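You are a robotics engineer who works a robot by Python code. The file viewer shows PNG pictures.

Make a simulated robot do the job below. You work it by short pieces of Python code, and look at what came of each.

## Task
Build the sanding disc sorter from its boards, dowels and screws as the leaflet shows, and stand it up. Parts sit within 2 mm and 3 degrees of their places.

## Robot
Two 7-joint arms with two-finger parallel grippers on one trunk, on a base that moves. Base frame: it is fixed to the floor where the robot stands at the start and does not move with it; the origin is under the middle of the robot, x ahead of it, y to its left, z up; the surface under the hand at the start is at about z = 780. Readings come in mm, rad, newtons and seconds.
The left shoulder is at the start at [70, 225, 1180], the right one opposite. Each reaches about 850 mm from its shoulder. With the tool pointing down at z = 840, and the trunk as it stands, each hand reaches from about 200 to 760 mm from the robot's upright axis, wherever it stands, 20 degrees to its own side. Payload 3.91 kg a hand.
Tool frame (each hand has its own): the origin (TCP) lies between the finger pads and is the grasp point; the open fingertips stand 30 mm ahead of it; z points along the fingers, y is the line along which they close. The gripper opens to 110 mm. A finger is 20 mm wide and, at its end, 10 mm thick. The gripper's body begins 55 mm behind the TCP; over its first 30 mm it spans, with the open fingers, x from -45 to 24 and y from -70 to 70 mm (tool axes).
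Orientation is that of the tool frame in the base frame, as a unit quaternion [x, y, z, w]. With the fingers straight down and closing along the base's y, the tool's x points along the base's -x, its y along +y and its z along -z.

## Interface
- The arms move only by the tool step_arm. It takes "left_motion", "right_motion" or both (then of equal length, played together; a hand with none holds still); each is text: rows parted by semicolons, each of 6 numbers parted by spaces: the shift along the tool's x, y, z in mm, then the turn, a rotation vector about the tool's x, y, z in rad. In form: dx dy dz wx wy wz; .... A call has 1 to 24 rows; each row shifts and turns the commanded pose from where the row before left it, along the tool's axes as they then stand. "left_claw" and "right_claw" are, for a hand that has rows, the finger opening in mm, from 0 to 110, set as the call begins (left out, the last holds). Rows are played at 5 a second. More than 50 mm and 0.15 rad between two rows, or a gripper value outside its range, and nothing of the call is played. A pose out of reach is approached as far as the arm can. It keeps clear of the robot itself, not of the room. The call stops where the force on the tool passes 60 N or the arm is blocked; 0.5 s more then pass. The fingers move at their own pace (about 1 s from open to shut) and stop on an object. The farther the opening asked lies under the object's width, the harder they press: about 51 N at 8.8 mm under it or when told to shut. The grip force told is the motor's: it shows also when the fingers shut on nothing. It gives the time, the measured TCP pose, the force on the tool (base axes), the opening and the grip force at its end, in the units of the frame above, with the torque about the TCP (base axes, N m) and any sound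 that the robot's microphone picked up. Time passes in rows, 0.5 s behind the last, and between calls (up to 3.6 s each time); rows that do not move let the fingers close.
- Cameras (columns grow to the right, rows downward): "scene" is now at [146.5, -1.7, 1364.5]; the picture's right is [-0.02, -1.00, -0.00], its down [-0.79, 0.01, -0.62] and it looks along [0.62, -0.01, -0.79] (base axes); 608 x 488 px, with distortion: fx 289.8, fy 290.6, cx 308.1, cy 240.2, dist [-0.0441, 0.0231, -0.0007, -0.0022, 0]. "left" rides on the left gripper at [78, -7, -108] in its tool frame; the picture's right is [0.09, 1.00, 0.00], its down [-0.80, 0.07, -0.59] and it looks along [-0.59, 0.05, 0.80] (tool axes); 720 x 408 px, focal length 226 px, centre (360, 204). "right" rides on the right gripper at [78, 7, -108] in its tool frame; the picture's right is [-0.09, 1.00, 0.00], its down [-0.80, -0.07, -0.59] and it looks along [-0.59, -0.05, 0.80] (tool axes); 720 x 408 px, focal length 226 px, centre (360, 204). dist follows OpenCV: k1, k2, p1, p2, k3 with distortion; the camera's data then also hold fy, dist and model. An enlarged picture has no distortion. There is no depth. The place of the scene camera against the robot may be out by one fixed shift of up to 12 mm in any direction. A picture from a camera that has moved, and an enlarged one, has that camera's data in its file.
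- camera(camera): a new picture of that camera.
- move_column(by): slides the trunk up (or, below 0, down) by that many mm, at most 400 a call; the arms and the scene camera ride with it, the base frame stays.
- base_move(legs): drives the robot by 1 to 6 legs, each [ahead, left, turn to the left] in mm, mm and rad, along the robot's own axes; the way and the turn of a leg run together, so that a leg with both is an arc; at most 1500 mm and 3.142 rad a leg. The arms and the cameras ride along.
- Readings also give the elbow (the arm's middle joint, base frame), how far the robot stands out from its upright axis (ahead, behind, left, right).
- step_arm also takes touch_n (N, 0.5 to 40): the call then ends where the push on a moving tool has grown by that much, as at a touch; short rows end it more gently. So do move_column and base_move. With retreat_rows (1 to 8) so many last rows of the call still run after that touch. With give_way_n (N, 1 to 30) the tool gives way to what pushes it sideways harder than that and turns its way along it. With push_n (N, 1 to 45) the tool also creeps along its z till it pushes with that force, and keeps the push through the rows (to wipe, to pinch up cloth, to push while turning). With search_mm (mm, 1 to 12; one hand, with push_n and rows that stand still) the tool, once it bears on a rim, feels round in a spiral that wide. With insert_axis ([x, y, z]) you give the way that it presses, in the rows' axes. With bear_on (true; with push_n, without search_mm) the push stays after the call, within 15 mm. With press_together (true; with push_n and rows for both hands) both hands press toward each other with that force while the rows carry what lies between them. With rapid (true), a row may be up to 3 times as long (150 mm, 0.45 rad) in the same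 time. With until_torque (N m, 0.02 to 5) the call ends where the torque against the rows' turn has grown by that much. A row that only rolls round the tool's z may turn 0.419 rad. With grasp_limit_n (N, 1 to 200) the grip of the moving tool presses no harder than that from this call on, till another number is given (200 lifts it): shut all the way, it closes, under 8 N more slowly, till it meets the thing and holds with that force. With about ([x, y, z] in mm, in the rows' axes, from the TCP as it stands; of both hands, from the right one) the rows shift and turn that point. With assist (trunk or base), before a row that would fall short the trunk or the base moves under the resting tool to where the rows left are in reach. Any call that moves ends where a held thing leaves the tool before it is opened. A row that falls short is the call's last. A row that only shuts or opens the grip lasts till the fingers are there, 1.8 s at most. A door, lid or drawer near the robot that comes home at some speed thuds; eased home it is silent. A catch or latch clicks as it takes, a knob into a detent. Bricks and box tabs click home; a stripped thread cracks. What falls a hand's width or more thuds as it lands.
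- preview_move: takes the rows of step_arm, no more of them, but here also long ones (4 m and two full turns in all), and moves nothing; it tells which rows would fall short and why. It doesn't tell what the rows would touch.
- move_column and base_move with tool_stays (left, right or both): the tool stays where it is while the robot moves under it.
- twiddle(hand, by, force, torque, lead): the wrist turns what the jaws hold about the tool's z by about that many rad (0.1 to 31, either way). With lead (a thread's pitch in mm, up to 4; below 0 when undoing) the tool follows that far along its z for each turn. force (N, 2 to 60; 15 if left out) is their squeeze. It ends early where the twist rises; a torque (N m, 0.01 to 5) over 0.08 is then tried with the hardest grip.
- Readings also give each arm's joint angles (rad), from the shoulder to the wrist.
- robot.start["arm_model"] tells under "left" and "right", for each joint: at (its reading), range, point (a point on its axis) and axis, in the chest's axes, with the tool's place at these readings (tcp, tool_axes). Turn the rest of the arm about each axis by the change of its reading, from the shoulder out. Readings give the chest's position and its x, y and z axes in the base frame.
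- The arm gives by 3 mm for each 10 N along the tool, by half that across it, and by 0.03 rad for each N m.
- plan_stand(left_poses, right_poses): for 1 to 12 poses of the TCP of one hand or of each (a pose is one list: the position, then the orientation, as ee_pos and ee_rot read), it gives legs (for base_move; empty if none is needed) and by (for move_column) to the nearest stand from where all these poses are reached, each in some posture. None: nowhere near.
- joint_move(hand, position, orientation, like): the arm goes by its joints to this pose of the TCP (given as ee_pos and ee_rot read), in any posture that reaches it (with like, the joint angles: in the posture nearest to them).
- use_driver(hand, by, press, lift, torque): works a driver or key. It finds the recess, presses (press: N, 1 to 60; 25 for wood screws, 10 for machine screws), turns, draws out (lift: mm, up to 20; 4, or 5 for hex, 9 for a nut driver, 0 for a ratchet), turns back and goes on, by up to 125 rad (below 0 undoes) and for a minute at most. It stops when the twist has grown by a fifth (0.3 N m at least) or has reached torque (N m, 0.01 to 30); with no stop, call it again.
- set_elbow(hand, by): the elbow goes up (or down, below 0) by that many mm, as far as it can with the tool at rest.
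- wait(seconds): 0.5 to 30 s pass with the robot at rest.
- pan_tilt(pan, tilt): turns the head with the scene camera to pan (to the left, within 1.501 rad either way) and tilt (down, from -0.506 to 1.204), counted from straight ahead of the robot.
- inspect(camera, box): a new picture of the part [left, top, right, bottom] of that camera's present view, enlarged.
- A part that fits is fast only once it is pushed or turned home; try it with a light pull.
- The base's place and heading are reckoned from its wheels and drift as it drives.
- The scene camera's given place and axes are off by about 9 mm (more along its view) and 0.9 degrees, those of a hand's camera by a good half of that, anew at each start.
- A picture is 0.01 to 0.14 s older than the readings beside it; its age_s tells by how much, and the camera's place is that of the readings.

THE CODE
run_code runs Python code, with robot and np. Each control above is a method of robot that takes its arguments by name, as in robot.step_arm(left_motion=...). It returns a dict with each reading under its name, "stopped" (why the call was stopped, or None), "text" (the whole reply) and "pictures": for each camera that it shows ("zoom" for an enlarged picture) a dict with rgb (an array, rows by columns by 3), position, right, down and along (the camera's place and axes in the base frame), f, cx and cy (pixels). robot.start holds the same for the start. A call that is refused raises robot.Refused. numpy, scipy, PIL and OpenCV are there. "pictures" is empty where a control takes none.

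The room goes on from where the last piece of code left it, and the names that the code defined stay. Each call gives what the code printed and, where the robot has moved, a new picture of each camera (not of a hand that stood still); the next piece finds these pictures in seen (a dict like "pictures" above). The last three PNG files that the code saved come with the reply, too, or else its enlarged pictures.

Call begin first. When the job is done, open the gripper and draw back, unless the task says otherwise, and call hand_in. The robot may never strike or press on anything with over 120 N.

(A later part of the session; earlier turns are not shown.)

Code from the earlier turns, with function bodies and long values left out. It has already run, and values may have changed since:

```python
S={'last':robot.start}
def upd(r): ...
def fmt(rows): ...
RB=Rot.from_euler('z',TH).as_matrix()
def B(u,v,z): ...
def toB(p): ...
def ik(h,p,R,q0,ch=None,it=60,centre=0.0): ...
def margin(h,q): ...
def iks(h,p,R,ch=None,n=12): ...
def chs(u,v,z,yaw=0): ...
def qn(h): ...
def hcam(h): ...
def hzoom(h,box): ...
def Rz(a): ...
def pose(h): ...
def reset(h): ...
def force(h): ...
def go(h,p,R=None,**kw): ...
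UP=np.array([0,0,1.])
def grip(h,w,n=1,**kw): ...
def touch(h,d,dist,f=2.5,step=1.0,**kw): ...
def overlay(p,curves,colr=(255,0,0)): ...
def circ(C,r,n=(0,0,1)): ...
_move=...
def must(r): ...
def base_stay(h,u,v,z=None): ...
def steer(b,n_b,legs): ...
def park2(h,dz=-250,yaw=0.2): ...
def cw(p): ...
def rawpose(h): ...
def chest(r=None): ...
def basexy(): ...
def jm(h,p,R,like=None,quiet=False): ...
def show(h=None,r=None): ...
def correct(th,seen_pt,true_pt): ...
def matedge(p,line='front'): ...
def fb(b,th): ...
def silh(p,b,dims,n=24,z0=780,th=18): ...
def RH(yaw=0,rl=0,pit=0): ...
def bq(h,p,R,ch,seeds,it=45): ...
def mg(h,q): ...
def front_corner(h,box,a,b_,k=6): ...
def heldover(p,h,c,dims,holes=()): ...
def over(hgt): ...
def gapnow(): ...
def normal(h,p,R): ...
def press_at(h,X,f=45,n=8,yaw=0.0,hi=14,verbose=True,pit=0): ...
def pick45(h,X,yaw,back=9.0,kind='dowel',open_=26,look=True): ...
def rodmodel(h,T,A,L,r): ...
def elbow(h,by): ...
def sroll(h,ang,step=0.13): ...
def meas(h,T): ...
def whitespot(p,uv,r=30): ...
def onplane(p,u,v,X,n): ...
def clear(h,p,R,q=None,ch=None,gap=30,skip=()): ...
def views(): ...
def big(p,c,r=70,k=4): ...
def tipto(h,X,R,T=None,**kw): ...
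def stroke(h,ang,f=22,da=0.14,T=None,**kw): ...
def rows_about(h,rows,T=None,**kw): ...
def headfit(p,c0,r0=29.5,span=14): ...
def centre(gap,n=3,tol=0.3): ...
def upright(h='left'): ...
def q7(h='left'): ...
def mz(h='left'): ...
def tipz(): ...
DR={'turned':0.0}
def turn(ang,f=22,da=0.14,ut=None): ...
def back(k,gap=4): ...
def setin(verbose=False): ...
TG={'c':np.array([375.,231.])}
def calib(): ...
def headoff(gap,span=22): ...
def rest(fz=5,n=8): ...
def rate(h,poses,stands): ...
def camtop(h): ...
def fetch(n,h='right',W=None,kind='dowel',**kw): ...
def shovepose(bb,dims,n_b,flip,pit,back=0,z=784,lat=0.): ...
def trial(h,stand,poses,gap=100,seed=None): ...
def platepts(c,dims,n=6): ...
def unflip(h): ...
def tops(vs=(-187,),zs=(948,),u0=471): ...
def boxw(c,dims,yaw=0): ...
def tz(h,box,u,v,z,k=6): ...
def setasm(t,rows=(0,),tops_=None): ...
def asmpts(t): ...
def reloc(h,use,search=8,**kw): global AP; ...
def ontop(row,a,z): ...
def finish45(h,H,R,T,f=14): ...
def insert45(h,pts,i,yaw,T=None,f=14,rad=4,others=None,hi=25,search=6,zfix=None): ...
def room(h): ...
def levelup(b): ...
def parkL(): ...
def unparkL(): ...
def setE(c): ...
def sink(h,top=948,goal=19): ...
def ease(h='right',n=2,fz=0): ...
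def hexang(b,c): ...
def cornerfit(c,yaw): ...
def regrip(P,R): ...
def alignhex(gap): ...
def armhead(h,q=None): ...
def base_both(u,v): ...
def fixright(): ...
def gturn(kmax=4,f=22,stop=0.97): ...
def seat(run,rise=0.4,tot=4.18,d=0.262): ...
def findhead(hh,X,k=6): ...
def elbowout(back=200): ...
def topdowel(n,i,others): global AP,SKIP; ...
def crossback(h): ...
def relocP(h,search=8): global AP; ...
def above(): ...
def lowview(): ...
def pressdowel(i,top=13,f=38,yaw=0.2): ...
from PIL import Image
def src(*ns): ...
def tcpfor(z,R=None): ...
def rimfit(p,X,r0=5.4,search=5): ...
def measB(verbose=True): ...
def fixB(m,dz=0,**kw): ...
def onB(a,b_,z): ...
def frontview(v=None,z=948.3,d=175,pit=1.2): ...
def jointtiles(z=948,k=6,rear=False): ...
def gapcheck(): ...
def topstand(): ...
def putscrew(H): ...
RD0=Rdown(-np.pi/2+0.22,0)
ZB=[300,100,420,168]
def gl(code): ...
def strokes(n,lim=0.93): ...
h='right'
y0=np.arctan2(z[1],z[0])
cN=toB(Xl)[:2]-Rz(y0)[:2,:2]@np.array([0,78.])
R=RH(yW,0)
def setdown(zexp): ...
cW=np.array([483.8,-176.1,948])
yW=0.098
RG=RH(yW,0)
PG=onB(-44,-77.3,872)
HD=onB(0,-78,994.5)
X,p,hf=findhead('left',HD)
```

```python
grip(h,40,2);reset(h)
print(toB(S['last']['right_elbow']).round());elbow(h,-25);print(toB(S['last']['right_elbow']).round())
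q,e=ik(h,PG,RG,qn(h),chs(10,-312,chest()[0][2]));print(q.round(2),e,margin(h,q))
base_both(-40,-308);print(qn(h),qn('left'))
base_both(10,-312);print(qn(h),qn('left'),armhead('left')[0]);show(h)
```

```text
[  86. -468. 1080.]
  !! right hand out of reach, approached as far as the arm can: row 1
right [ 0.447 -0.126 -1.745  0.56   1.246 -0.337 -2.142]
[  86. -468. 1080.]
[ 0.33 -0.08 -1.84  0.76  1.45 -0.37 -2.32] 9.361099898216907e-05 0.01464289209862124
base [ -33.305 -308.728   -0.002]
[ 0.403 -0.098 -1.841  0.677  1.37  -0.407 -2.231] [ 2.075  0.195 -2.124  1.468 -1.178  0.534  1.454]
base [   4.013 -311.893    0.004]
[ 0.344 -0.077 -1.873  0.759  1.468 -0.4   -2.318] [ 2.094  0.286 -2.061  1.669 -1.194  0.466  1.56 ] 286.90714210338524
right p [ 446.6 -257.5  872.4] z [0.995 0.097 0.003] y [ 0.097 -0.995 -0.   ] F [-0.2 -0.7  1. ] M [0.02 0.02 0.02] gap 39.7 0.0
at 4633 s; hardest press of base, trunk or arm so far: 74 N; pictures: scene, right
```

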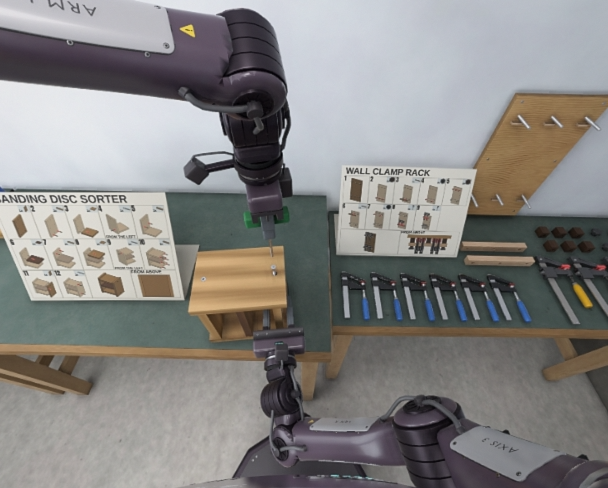

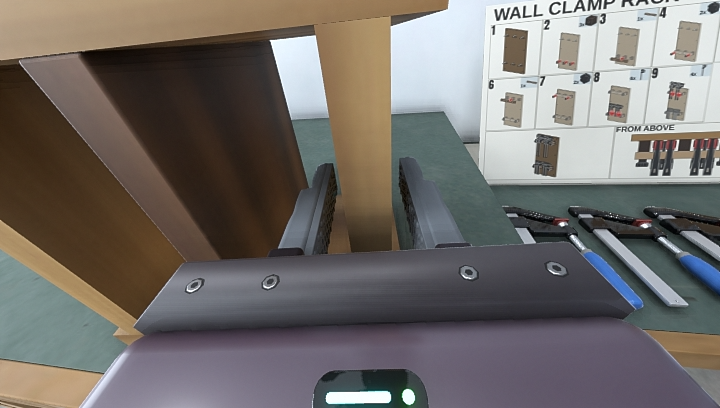

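```python
print(robot.preview_move(right_motion=fmt([[0,0,0,-0.04,0,0]]*4))['text'][:200],'|',robot.preview_move(right_motion=fmt([[0,0,0,0.04,0,0]]*4))['text'][:200])
regrip(PG+RG[:,1]*0.5,RH(0.094,0));print(qn(h))
X,p,hf=findhead('left',X);print(toB(X).round(1));HD=X.copy()
must(tipto('left',HD+UP*14,RD0,quiet=True,step=10,tail=1));
TG['c']=np.array([374,228.5]);DR['zin']=966+28.5-2.7;DR['turned']=0.
upright();gap=tipz()-DR['zin']-2.7;print('gap',gap,q7())
b=alignhex(gap);print(q7())
gap=tipz()-DR['zin']-2.7
rows_about('left',[[0,0,(gap-5)/3,0,0,0]]*3+[[0]*6]*2)
gap=tipz()-DR['zin']-2.7;o,b2=headoff(gap);print(gap,o)
Image.fromarray(np.hstack([big(b,(375,210),80,4),big(b2,(375,210),80,4)])).save('a.png')
```

```text
every row is in reach | every row is in reach
right p [ 449.7 -257.6  870.8] z [0.995 0.097 0.004] y [ 0.097 -0.995 -0.   ] F [-0.9  2.2 -0.2] M [ 0.05 -0.41 -0.01] gap 17.7 51.1
[ 0.311 -0.066 -1.785  0.78   1.44  -0.309 -2.349]
[ 487.6 -252.1  994.5]
gap 12.706188656327573 1.574
  off [ 0.1  -1.05] hex 0.142 amp 0.71
  off [-1.5 -0.1] hex -0.003 amp 0.72
  off [0.03 0.09] hex -0.056 amp 0.72
1.391
5.302074038490377 [ 0.257 -0.29 ]
at 4643 s; hardest press of base, trunk or arm so far: 74 N; pictures: scene, right, left, a.png
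```

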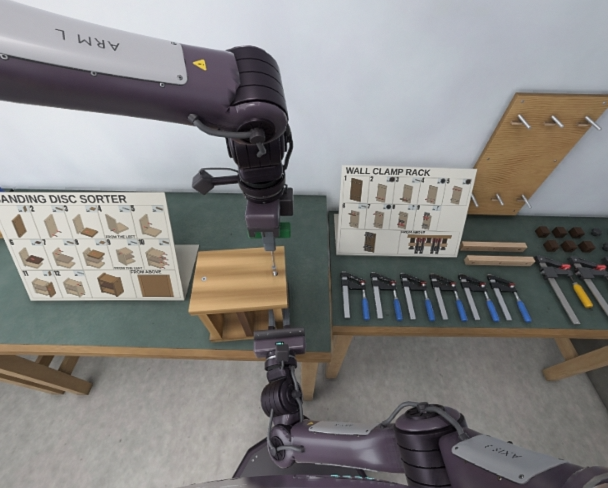

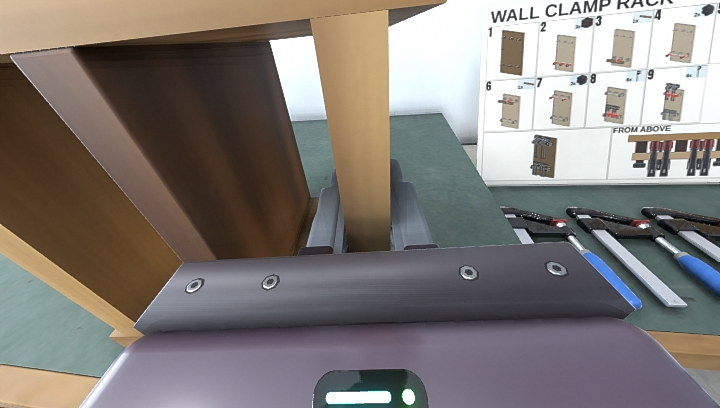

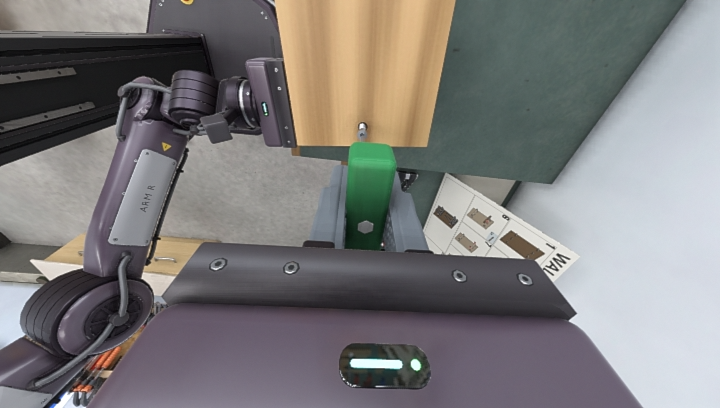

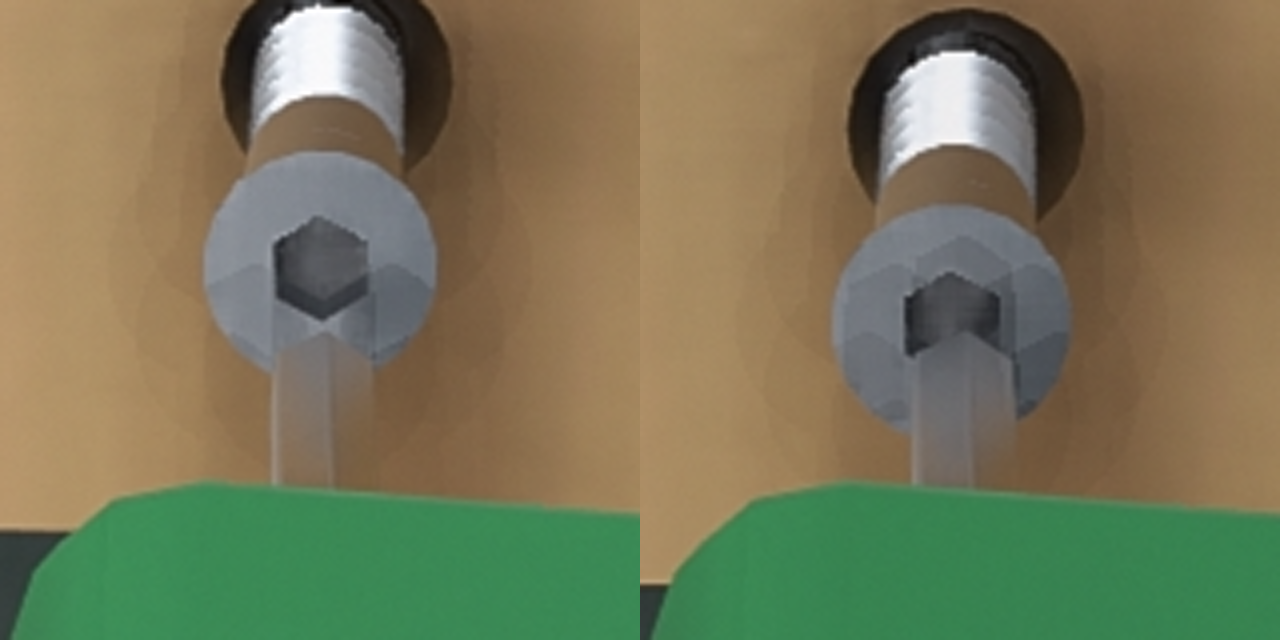

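```python
TG['c']=np.array([375,232.])
n=8;rows_about('left',[[0,0,0,0,0,-(np.pi/3)/n]]*n+[[0]*6]*2);upright();print(q7())
setin(True)
k=gturn(stop=1.0);print(calib(),TG['c'])
bz_=hzoom('left',ZB)
back(k);fixright()
Image.fromarray(np.hstack([big(bz_,(375,210),80,4),big(hzoom('left',ZB),(375,210),80,4)])).save('a.png')
```

```text
2.381
  gap 5.3 off [-0.82 -0.22]
  gap 5.3 off [0.89 0.44]
  gap 5.3 off [-0.57 -0.28]
  set in: over last depth 1.3 off [-0.57 -0.28] Mz 0.0
turned 4.2 tip [ 491.5 -256.2  992. ] F [ 0.8  0.5 20.4] Mz 0.25 q2 0.04 q7 -1.57 head 247 | right [-0.1 -0.7 -1.1]
(array([374.809, 230.83 ]), np.float64(31.119518016816333), 41, 0.13263978057691084) [374.809 230.83 ]
at 4669 s; hardest press of base, trunk or arm so far: 74 N; pictures: scene, left, a.png
```

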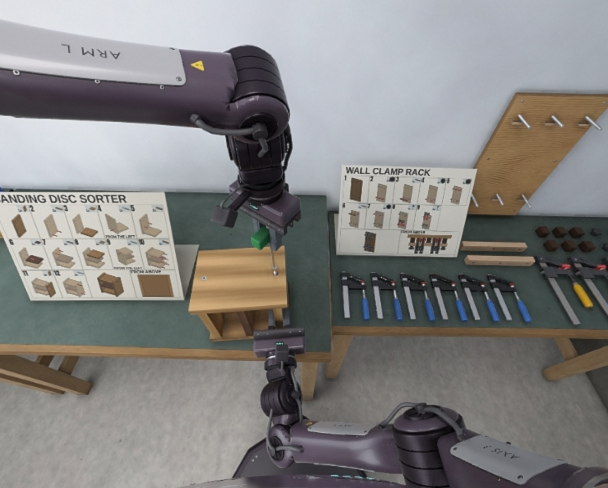

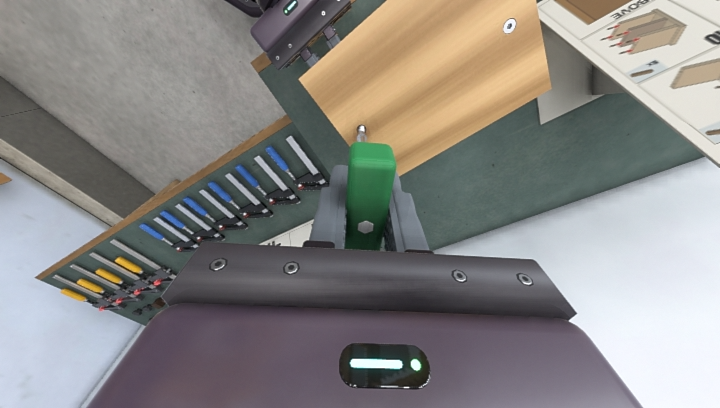

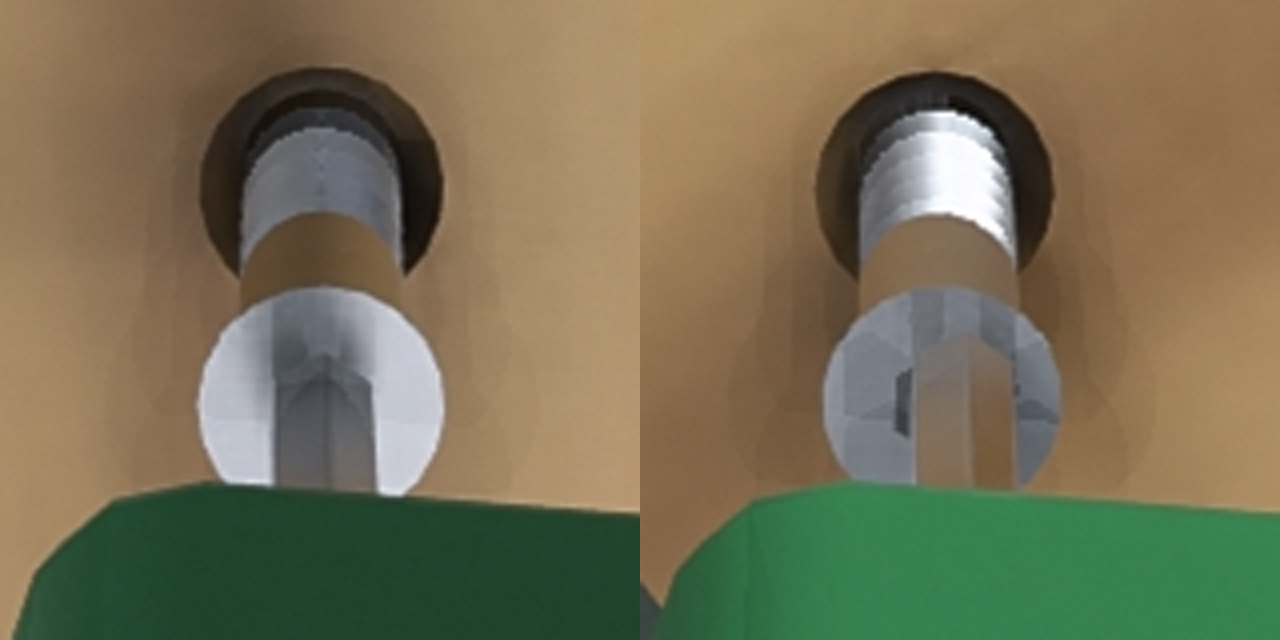

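```python
strokes(5);print(qn('right'),qn('left'))
```

```text
set in: over last depth -0.2 off [ 0.05 -0.07] Mz 0.04
turned 8.4 tip [ 491.7 -256.3  989.5] F [-0.2  2.3 22.2] Mz 0.33 q2 0.03 q7 -1.57 head 247 | right [ 1.6  0.3 -0.3]
  set in: over last depth 0.4 off [0.7  0.04] Mz -0.01
turned 12.6 tip [ 491.6 -257.2  986.7] F [-1.   1.2 21.4] Mz 0.38 q2 0.03 q7 -1.54 head 248 | right [ 2.9  0.7 -0.1]
  right drifted [-0.2 -1.8  1.1] 0.049
  set in: over last depth -0.1 off [-0.11 -0.15] Mz 0.14
turned 16.8 tip [ 492.7 -258.   984.3] F [-2.2  1.2 22.5] Mz 0.42 q2 0.01 q7 -1.50 head 243 | right [ 2.3 -0.3 -0.2]
  set in: over last depth 1.9 off [-0.16 -0.57] Mz -0.02
  set in: over last depth 1.6 off [-0.51  0.06] Mz 0.05
turned 20.9 tip [ 493.2 -259.4  983.3] F [-1.2  1.3 19.8] Mz 0.47 q2 0.05 q7 -1.53 head 253 | right [ 2.4 -2.1  0.5]
  set in: over last depth 0.9 off [0.03 0.38] Mz 0.0
turned 25.1 tip [ 492.5 -258.7  981. ] F [-1.9  1.9 19.1] Mz 0.53 q2 0.00 q7 -1.46 head 244 | right [-1.1 -1.2 -0.3]
  !! the right upper arm leant on something, up to 57 N
  !! stopped in row 4 (right hand): the arm was blocked (upper arm on the robot's body); the commanded pose is now the measured one
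right p [ 447.8 -262.   873.2] z [0.998 0.051 0.038] y [ 0.051 -0.999  0.001] F [0.4 1.7 1.9] M [ 0.06 -0.31  0.35] gap 17.6 51.2
[ 0.264 -0.131 -1.71   0.661  1.464 -0.234 -2.328] [ 1.932  0.293 -2.     1.642 -1.225  0.316  1.97 ]
at 4793 s; hardest press of base, trunk or arm so far: 74 N; pictures: scene, left, a.png
```

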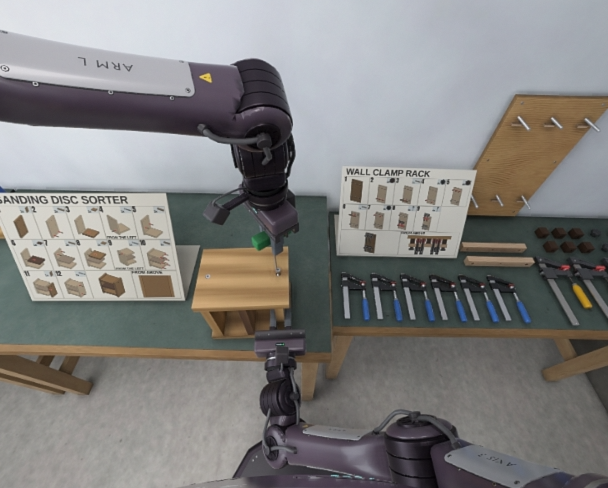

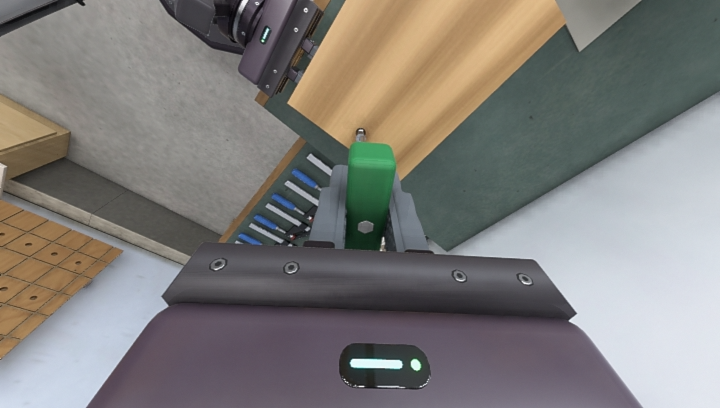

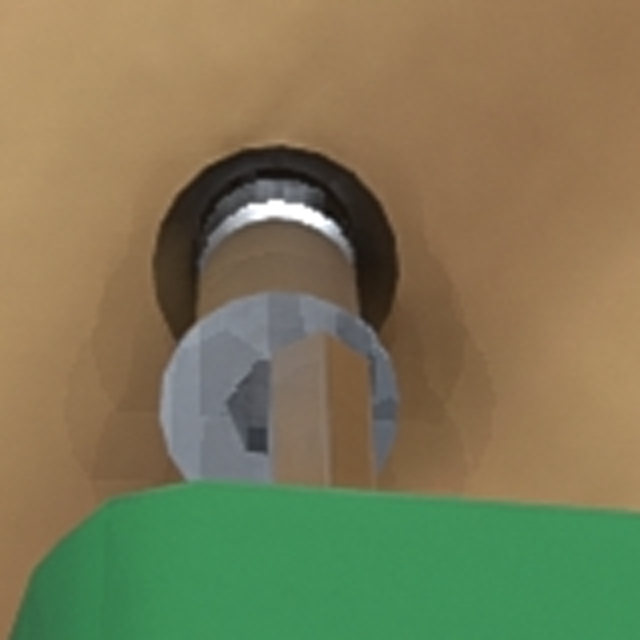

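```python
print(S['last']['text'][:600])
r=grip(h,42,2);reset(h);print(r['stopped'],qn(h))
reset('left');r=_move('left',pose('left')[0]+UP*70,quiet=True,step=25);print(r['stopped'])
base_stay(h,-20,-255);print(qn(h));show(h)
r=upd(robot.wait(seconds=0.5));print([l for l in r['text'].split('\n') if 'press' in l or 'lean' in l or 'stop' in l])
```

```text
t: 4793.4
left_ee_pos: [416.6, -351.2, 1097.2]
left_ee_rot: [0.54, 0.842, 0.001, 0.001]
left_contact_force: [1.3, 0.8, -0.4]
left_moment: [0.0, 0.0, 0.01]
left_finger_gap: 20.8
left_finger_force: 51.1
left_joint angles: [1.932, 0.293, -2.0, 1.642, -1.225, 0.316, 1.97]
left_elbow: [332.2, -85.0, 1446.1]
right_ee_pos: [373.5, -346.1, 873.2]
right_ee_rot: [0.691, -0.056, 0.718, 0.059]
right_contact_force: [0.7, 1.6, 1.9]
right_moment: [0.0, -0.32, 0.35]
right_finger_gap: 17.6
right_finger_force: 51.2
right_joint angles: [0.264, -0.131, -1.71, 0.661, 1.464, -0.234, -2.328]
right_elbow: [37.2, -493
  !! the right upper arm leant on something, up to 59 N
None [ 0.264 -0.131 -1.71   0.661  1.464 -0.236 -2.332]
  !! the right upper arm leant on something, up to 37 N
None
  !! the right upper arm leant on something, up to 38 N
base [ -19.89  -252.612   -0.004] hand [ 448. -264.  874.]
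[ 0.319  0.059 -1.705  0.853  1.431 -0.246 -2.321]
right p [ 448.4 -264.5  873.5] z [0.998 0.054 0.034] y [ 0.054 -0.999  0.002] F [ 1.2 -0.8  0.4] M [ 0.   -0.01  0.04] gap 41.8 0.1
['hardest press of base, trunk or arm so far: 74 N', 'stops so far: 4, the hardest at 89 N']
at 4798 s; hardest press of base, trunk or arm so far: 74 N; pictures: scene, right, left
```

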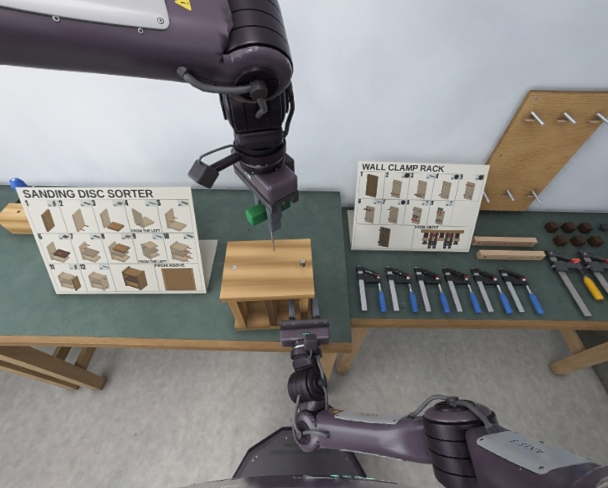

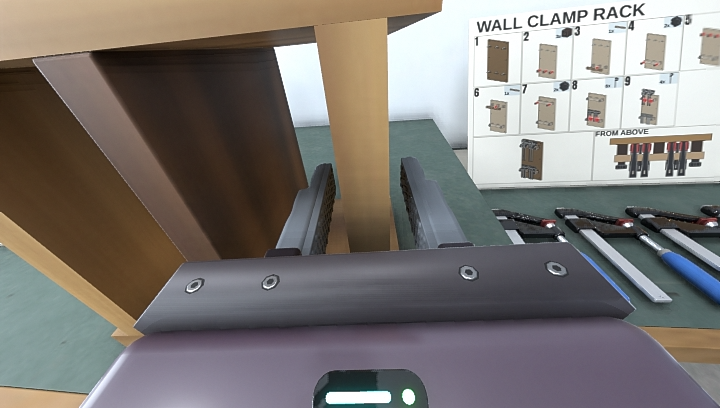

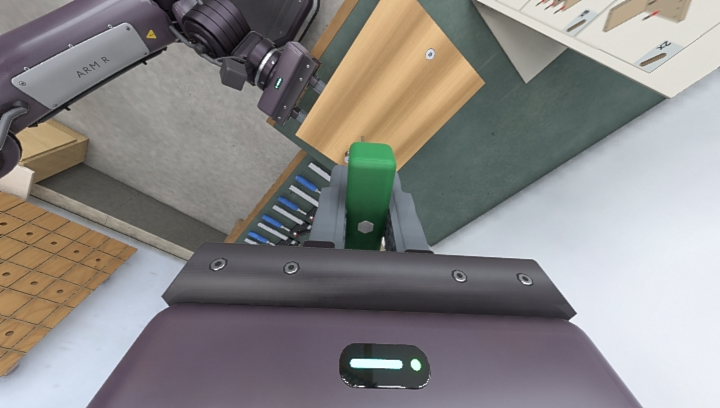

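```python
ch=chs(0,-300,1345)
for yw in (0.05,0.3,0.4,0.5,0.6):
    out=[]
    for b_ in (0,):
        P=B(487,-245,872)+RB@Rz(yw)@np.array([-44,b_,0]);qs=iks('right',P,RH(yw,0),ch,10)
        out.append([(round(margin(h,x),2),x.round(2).tolist()) for x in qs[:2]])
    print(yw,out)
Xr=findhead('left',B(492,-259,984))[0];Xl=findhead('left',B(484,-103,966))[0];print(toB(Xr).round(1),toB(Xl).round(1))
```

```text
0.05 [[(0.2, [0.1, -0.12, -1.3, 0.85, 1.26, 0.11, -2.57]), (0.0, [-0.33, -0.4, -0.32, 1.16, 0.18, 0.69, 2.78])]]
0.3 [[(0.34, [0.2, 0.15, -1.47, 1.09, 1.12, 0.07, -2.5])]]
0.4 [[(0.41, [0.24, 0.23, -1.51, 1.14, 1.06, 0.09, -2.46])]]
0.5 [[(0.5, [0.26, 0.3, -1.51, 1.19, 0.97, 0.14, -2.44])]]
0.6 [[(0.53, [0.34, 0.36, -1.6, 1.21, 0.93, 0.16, -2.36]), (0.15, [-0.27, -0.25, 0.01, 1.27, -0.69, 0.31, 2.59])]]
[ 490.7 -261.8  984. ] [ 483.  -105.5  966. ]
at 4798 s; hardest press of base, trunk or arm so far: 74 N; pictures: 5253_zoom.png, 5254_zoom.png
```

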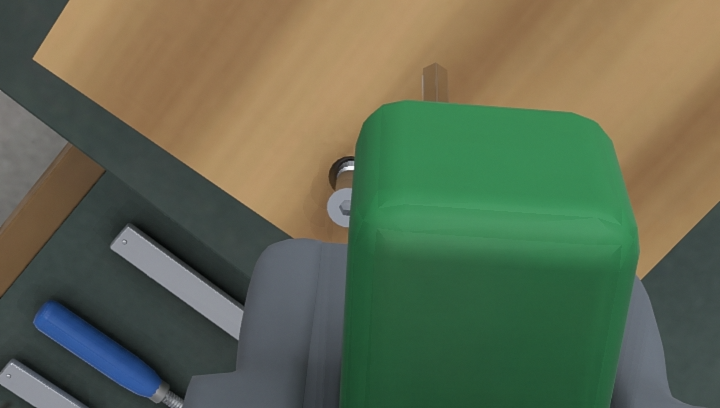

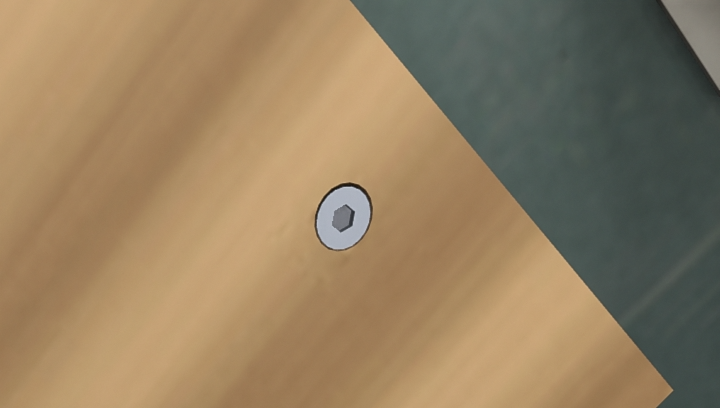

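```python
cW=np.r_[toB((Xr+Xl)/2)[:2],948];d_=toB(Xl-Xr);yW=-np.arctan2(d_[0],d_[1]);print(cW,yW);RG=RH(yW,0)
must(_move(h,pose(h)[0],RG,quiet=True,touch_n=5))
base_stay(h,-100,-170);print(qn(h))
must(_move(h,onB(-125,-78,872),RG,step=15,touch_n=5,quiet=True));print(qn(h))
must(_move(h,onB(-125,0,873),RG,step=20,touch_n=5,quiet=True));print(qn(h))
must(go(h,onB(-125,0,873),RG,quiet=True))
p=hcam(h);Image.fromarray(overlay(p,boxw(toB(onB(0,0,873)),(150,18,150),yW)+boxw((cW[0],cW[1],957),(150,200,18),yW))).save('a.png')
```

```text
[ 486.855 -183.616  948.   ] 0.048720866923107266
base [ -99.57  -172.987    0.002] hand [ 447. -265.  872.]
[ 0.433  0.253 -1.62   0.925  1.236 -0.251 -2.18 ]
[ 0.202  0.337 -1.466  1.169  1.307 -0.075 -2.396]
[ 0.194  0.113 -1.452  1.004  1.316 -0.056 -2.461]
at 4812 s; hardest press of base, trunk or arm so far: 74 N; pictures: scene, right, left, a.png
```

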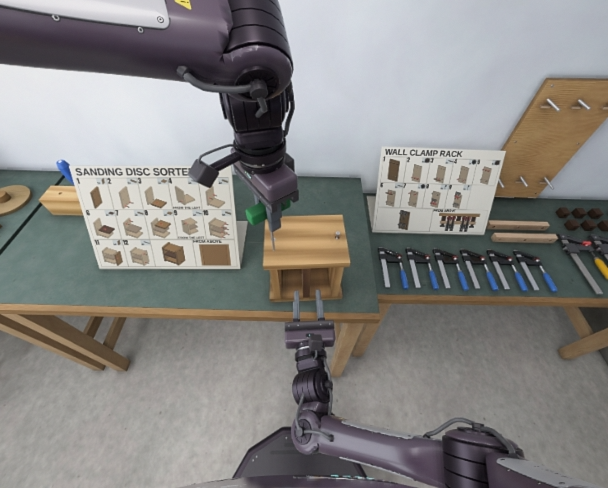

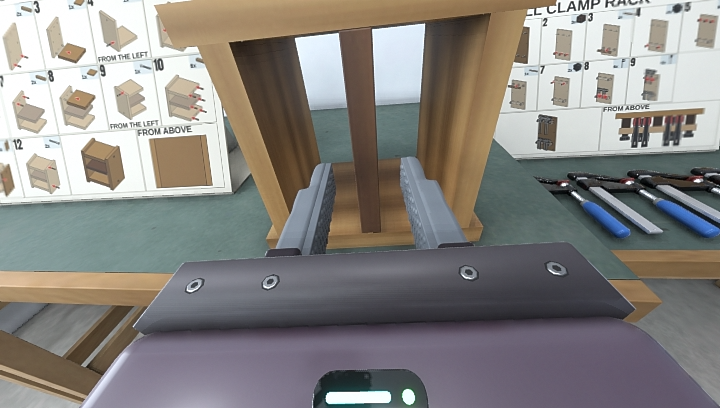

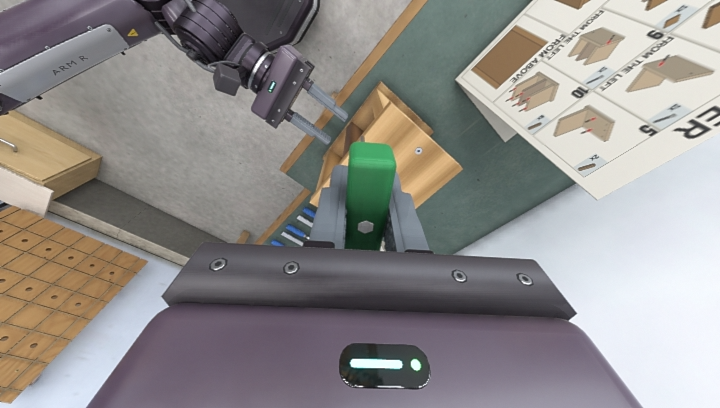

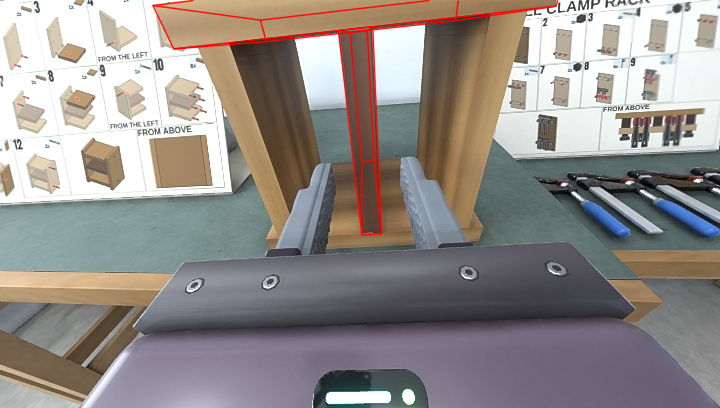

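```python
must(_move(h,onB(-33,0,873),RG,step=12,touch_n=5,quiet=True,tail=1));print(qn(h))
grip(h,0,4);show(h)
must(_move(h,pose(h)[0]+UP*16,step=4,quiet=True,tail=2,contact=True));show(h)
yW=0.45;cW=np.array([503.,-180,948]);RG=RH(yW,0)
must(_move(h,B(cW[0],cW[1],889)-RG[:,2]*33,RG,step=6,astep=0.04,quiet=True,tail=2,contact=True));show(h);print(qn(h))
setdown(873)
grip(h,40,3);reset(h);show(h)
must(_move(h,onB(-125,0,872),RG,step=15,touch_n=5,quiet=True))
must(_move(h,onB(-125,-78,872),RG,step=20,touch_n=5,quiet=True));print(qn(h))
must(go(h,onB(-125,-78,872),RG,quiet=True))
p=hcam(h);Image.fromarray(overlay(p,boxw(toB(onB(0,-78,873)),(150,18,150),yW)+boxw((cW[0],cW[1],957),(150,200,18),yW))).resize((1440,816)).save('a.png')
```

```text
[ 0.337 -0.009 -1.342  0.745  1.143 -0.031 -2.347]
right p [ 453.6 -186.5  872.2] z [0.999 0.046 0.004] y [ 0.046 -0.999 -0.   ] F [-0.4 -1.7 -0.8] M [ 0.26 -0.05  0.36] gap 17.7 51.2
right p [ 453.  -183.4  889.7] z [ 0.999  0.046 -0.007] y [ 0.046 -0.999  0.003] F [  0.4  -0.1 -15.9] M [-0.03  0.57  0.01] gap 17.5 50.8
right p [ 472.2 -193.8  888.9] z [ 0.9    0.435 -0.009] y [ 0.435 -0.9    0.003] F [  0.4   0.6 -16.3] M [-0.25  0.53 -0.02] gap 17.5 50.9
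[ 0.466  0.326 -1.464  1.042  0.841  0.101 -2.239]
 down True [ 473.7 -194.3  872.8] [  0.1   0.  -13.4]
   [ 474.  -194.5  872.8] [-1.2 -2.5 -5.9] [-0.37, 0.9, 0.42]
   [ 473.6 -195.6  871.6] [ 0.8 -2.4 -5.9] [-0.01, -0.51, 0.15]
   [ 473.6 -195.6  871.8] [-1.5 -2.6 -1.7] [0.12, -0.78, -0.53]
right p [ 473.6 -196.9  873.2] z [0.9   0.435 0.037] y [ 0.435 -0.9    0.   ] F [ 0.6 -0.3 -0.1] M [-0.01 -0.01 -0.01] gap 39.7 0.1
  (pose off by [0.9 3.1 0.8] ; reset)
[ 0.36   0.579 -1.459  1.164  0.927  0.225 -2.152]
at 4841 s; hardest press of base, trunk or arm so far: 74 N; pictures: scene, right, a.png
```

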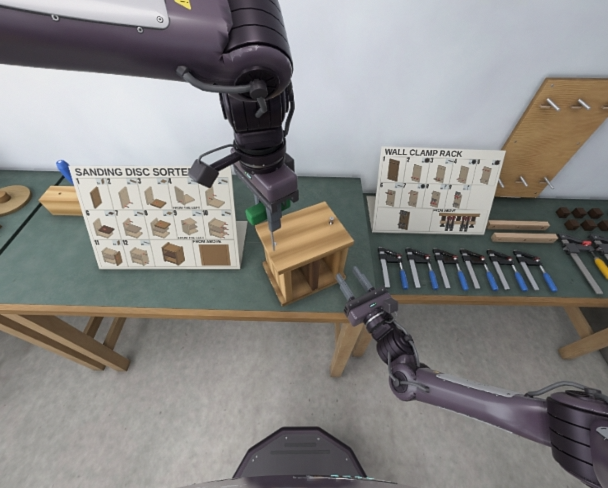

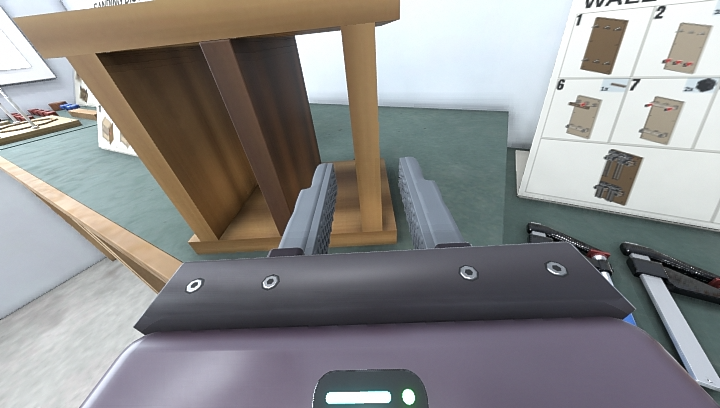

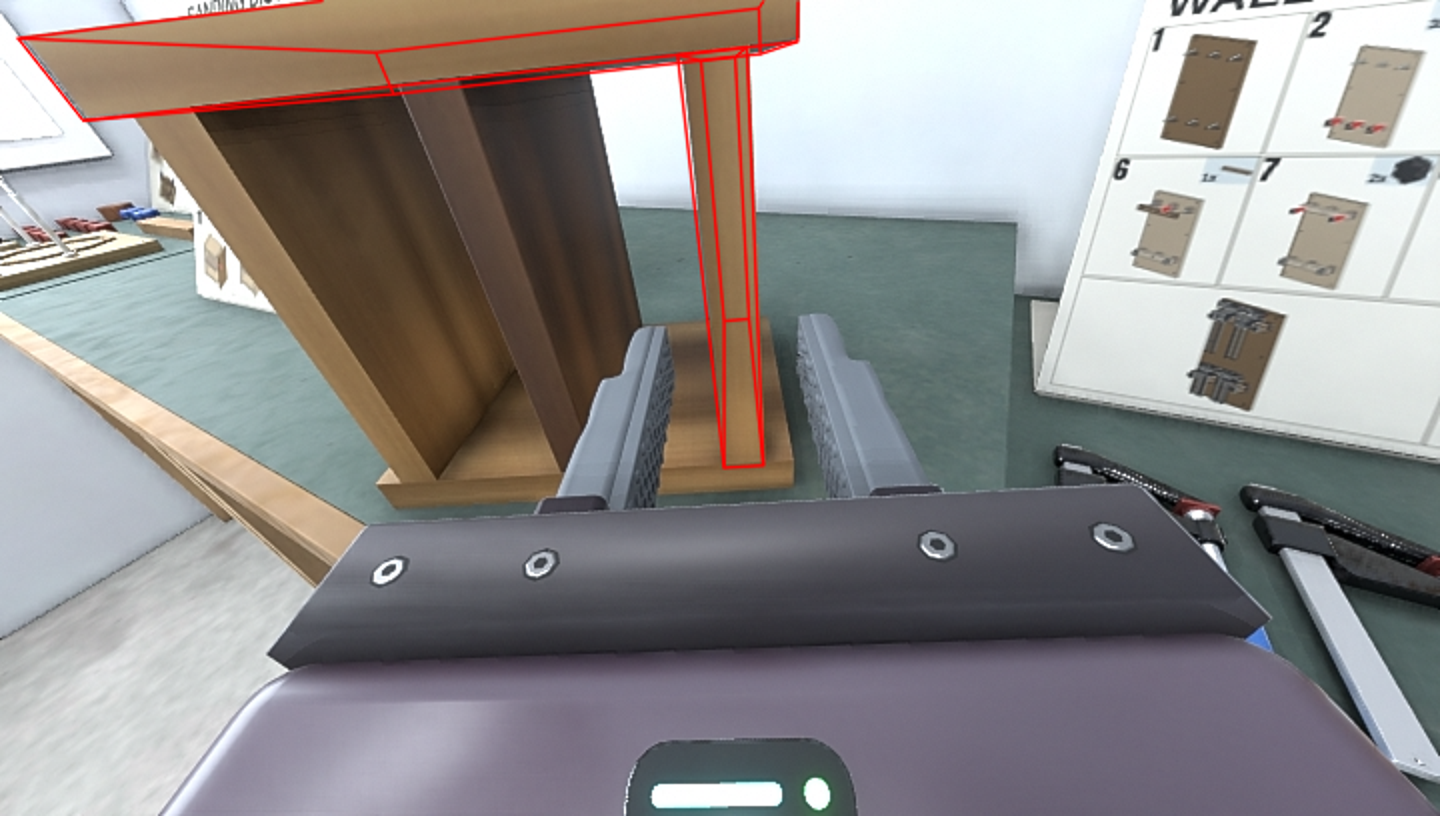

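```python
PG=onB(-44,-79,872)
must(_move(h,PG,RG,step=12,touch_n=5,quiet=True))
base_stay(h,0,-260);print(qn(h))
base_stay(h,54,-310);print(qn(h));show(h)
regrip(PG,RG);print(qn(h))
HD=onB(1,-79,984)
must(tipto('left',HD+UP*36,RD0,quiet=True));print(qn('left'),armhead('left')[0],basexy(),chest()[0][2])
X,p,hf=findhead('left',HD);print(toB(X).round(1),toB(HD).round(1),hf)
Image.fromarray(overlay(p,[circ(X,5)])).save('a.png')
```

```text
base [  -3.993 -261.751    0.004] hand [ 498. -269.  873.]
[ 0.346  0.344 -1.517  1.131  0.969  0.119 -2.321]
base [  57.347 -309.642   -0.007] hand [ 498. -269.  872.]
[ 0.26   0.262 -1.562  1.166  1.054  0.098 -2.445]
right p [ 498.4 -269.2  872.2] z [0.9   0.436 0.002] y [ 0.436 -0.9    0.003] F [-0.9 -0.1  0.3] M [ 0.02 -0.01  0.01] gap 39.7 0.1
right p [ 497.9 -270.9  873.9] z [ 0.9    0.435 -0.   ] y [ 0.435 -0.9    0.001] F [ 0.6 -1.6  0.1] M [ 0.27 -0.58  0.34] gap 17.6 50.7
[ 0.258  0.265 -1.56   1.169  1.054  0.096 -2.443]
[ 2.089  0.3   -2.084  1.712 -1.157  0.435  1.6  ] 287.6066021723016 [  57.109 -309.489   -0.007] 1349.8
[ 538.7 -251.   984. ] [ 538.3 -250.7  984. ] (array([363.979, 208.489]), np.float64(27.781088067583347), 60, 0.4349930168702727)
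at 4856 s; hardest press of base, trunk or arm so far: 74 N; pictures: scene, right, left, a.png
```

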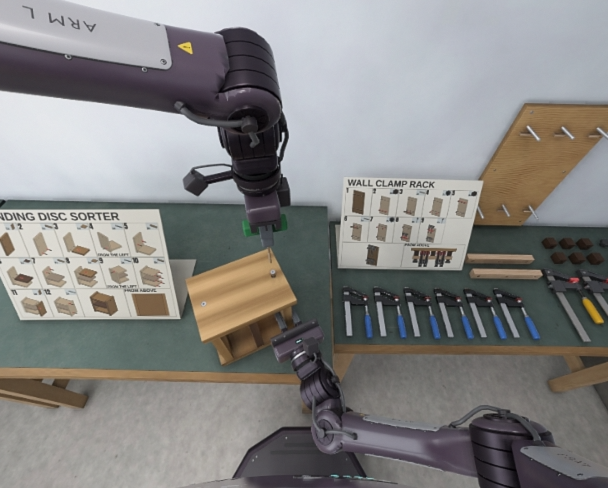

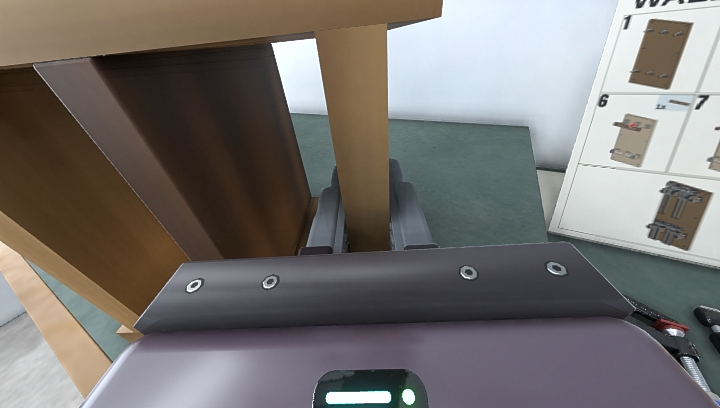

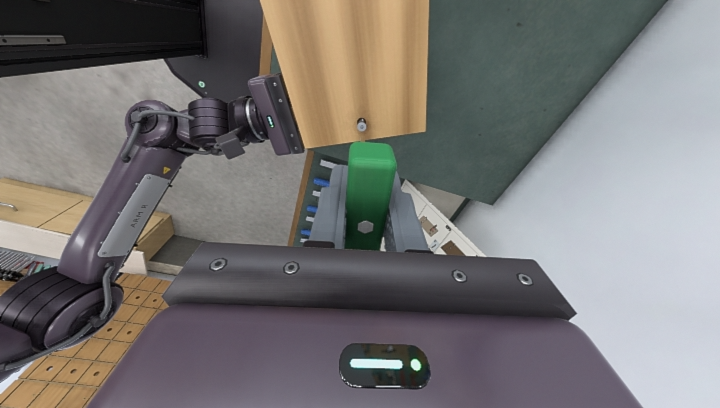

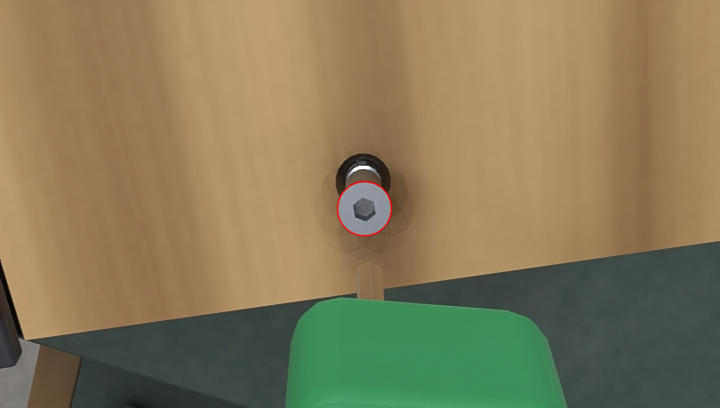

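```python
def upd(r):
    if 'left_ee_pos' in r: S['last']=r
    if 'leant' in r.get('text','') and not S.get('allow'):
        reset('left');reset('right');raise Exception('LEANT: '+' '.join(l for l in r['text'].split('\n') if 'leant' in l))
    return r
def strokes(n,lim=0.93):
    for i in range(n):
        if qn('right')[1]<0.08: print('right elbow closing',qn('right'));break
        setin();k=gturn(stop=1.0);calib();m=mz();back(k);fixright()
        if m>lim: print('near the end');break
    Image.fromarray(big(hzoom('left',ZB),(375,210),80,4)).save('a.png');show('right');print(qn('right'),qn('left'))
HD=X.copy()
must(tipto('left',HD+UP*14,RD0,quiet=True,step=10,tail=1));DR['zin']=981.0;print(TG['c'])
upright();gap=tipz()-DR['zin']-2.7;print('gap',gap,q7())
b=alignhex(gap);print(q7())
if q7()<1.55:
    n=8;rows_about('left',[[0,0,0,0,0,-(np.pi/3)/n]]*n+[[0]*6]*2);upright();print(q7())
gap=tipz()-DR['zin']-2.7
rows_about('left',[[0,0,(gap-5)/3,0,0,0]]*3+[[0]*6]*2)
gap=tipz()-DR['zin']-2.7;o,b2=headoff(gap);print(gap,o)
Image.fromarray(np.hstack([big(b,(375,210),80,4),big(b2,(375,210),80,4)])).save('a.png')
```

```text
[373.794 230.523]
gap 15.298515179795846 1.611
  off [-0.26 -0.24] hex -0.155 amp 0.69
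  off [-0.64  0.52] hex -0.117 amp 0.79
  off [ 0.05 -0.38] hex 0.104 amp 0.77
1.665
6.406252037903573 [0.913 0.189]
at 4866 s; hardest press of base, trunk or arm so far: 74 N; pictures: scene, left, a.png
```

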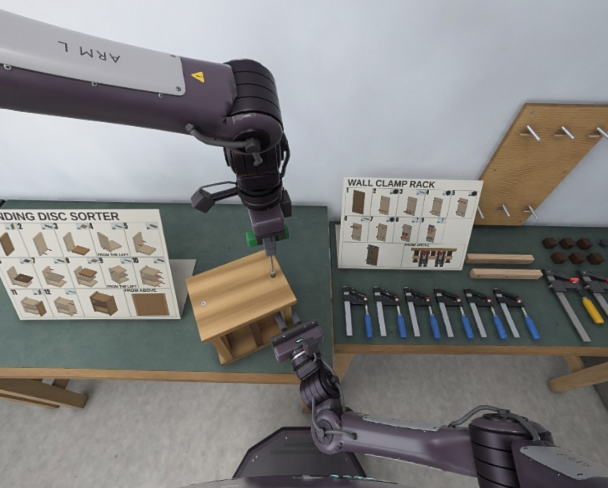

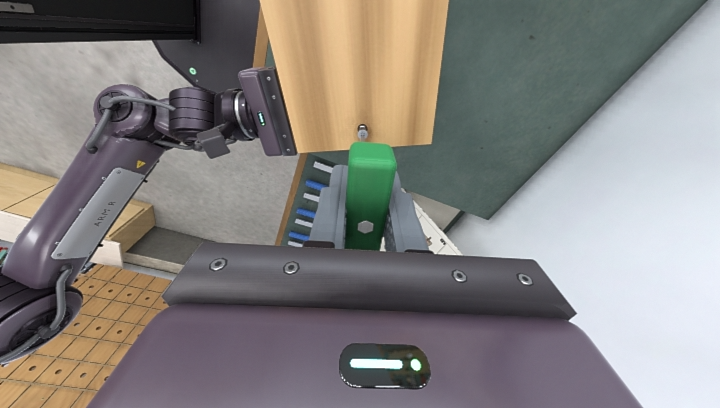

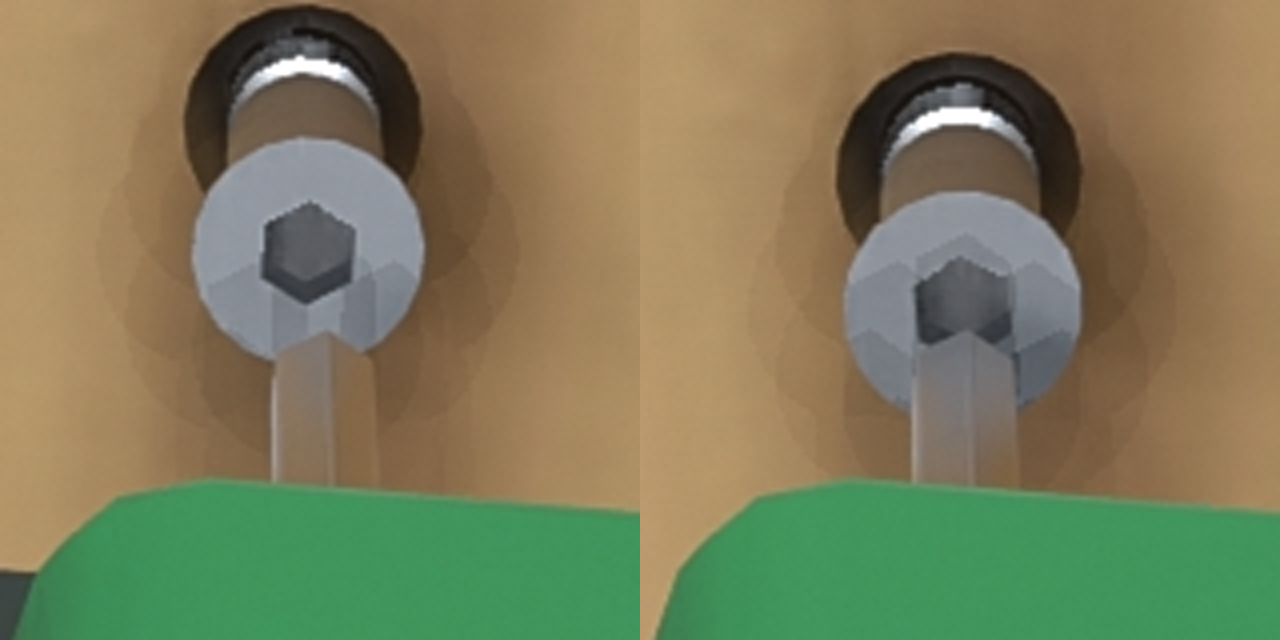

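```python
def strokes(n,lim=0.93,kmax=3):
    for i in range(n):
        if qn('right')[1]<0.08: print('right elbow closing',qn('right'));break
        setin();k=gturn(kmax=kmax,stop=1.0);calib();m=mz();back(k);fixright()
        if m>lim: print('near the end');break
    Image.fromarray(big(hzoom('left',ZB),(375,210),80,4)).save('a.png');show('right');print(qn('right'),qn('left'))
strokes(4)
```

```text
set in: over last depth 0.5 off [-0.37  0.3 ] Mz 0.0
turned 28.3 tip [ 540.7 -250.9  979.1] F [-0.   2.7 21.7] Mz 0.60 q2 0.07 q7 -1.08 head 255 | right [ 4.  -2.2  0.4]
  set in: over last depth -0.1 off [-0.28 -0.03] Mz -0.04
turned 31.4 tip [ 541.3 -251.7  978.3] F [ 0.   0.5 19.4] Mz 0.63 q2 0.18 q7 -1.18 head 274 | right [0.9 0.8 0.3]
  set in: over last depth -0.8 off [-0.26 -0.  ] Mz -0.01
turned 34.6 tip [ 542.1 -253.4  976.9] F [-0.8  0.5 21. ] Mz 0.70 q2 0.13 q7 -1.11 head 268 | right [-0.9  2.8  0.3]
  set in: over last depth 0.7 off [-0.33  0.1 ] Mz 0.0
turned 37.7 tip [ 542.3 -254.6  975.7] F [ 0.5  1.2 22.2] Mz 0.72 q2 0.15 q7 -1.09 head 271 | right [ 1.5  1.6 -0.2]
  right drifted [ 1.5 -4.2  2. ] 0.053
right p [ 500.5 -272.6  872.4] z [0.917 0.399 0.006] y [ 0.399 -0.917 -0.001] F [0.8 0.8 2.4] M [-0.26  0.57 -0.55] gap 17.8 50.5
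[ 0.244  0.243 -1.543  1.147  1.079  0.091 -2.447] [ 1.902  0.323 -1.977  1.653 -1.244  0.29   1.85 ]
at 4952 s; hardest press of base, trunk or arm so far: 74 N; pictures: scene, right, left, a.png
```

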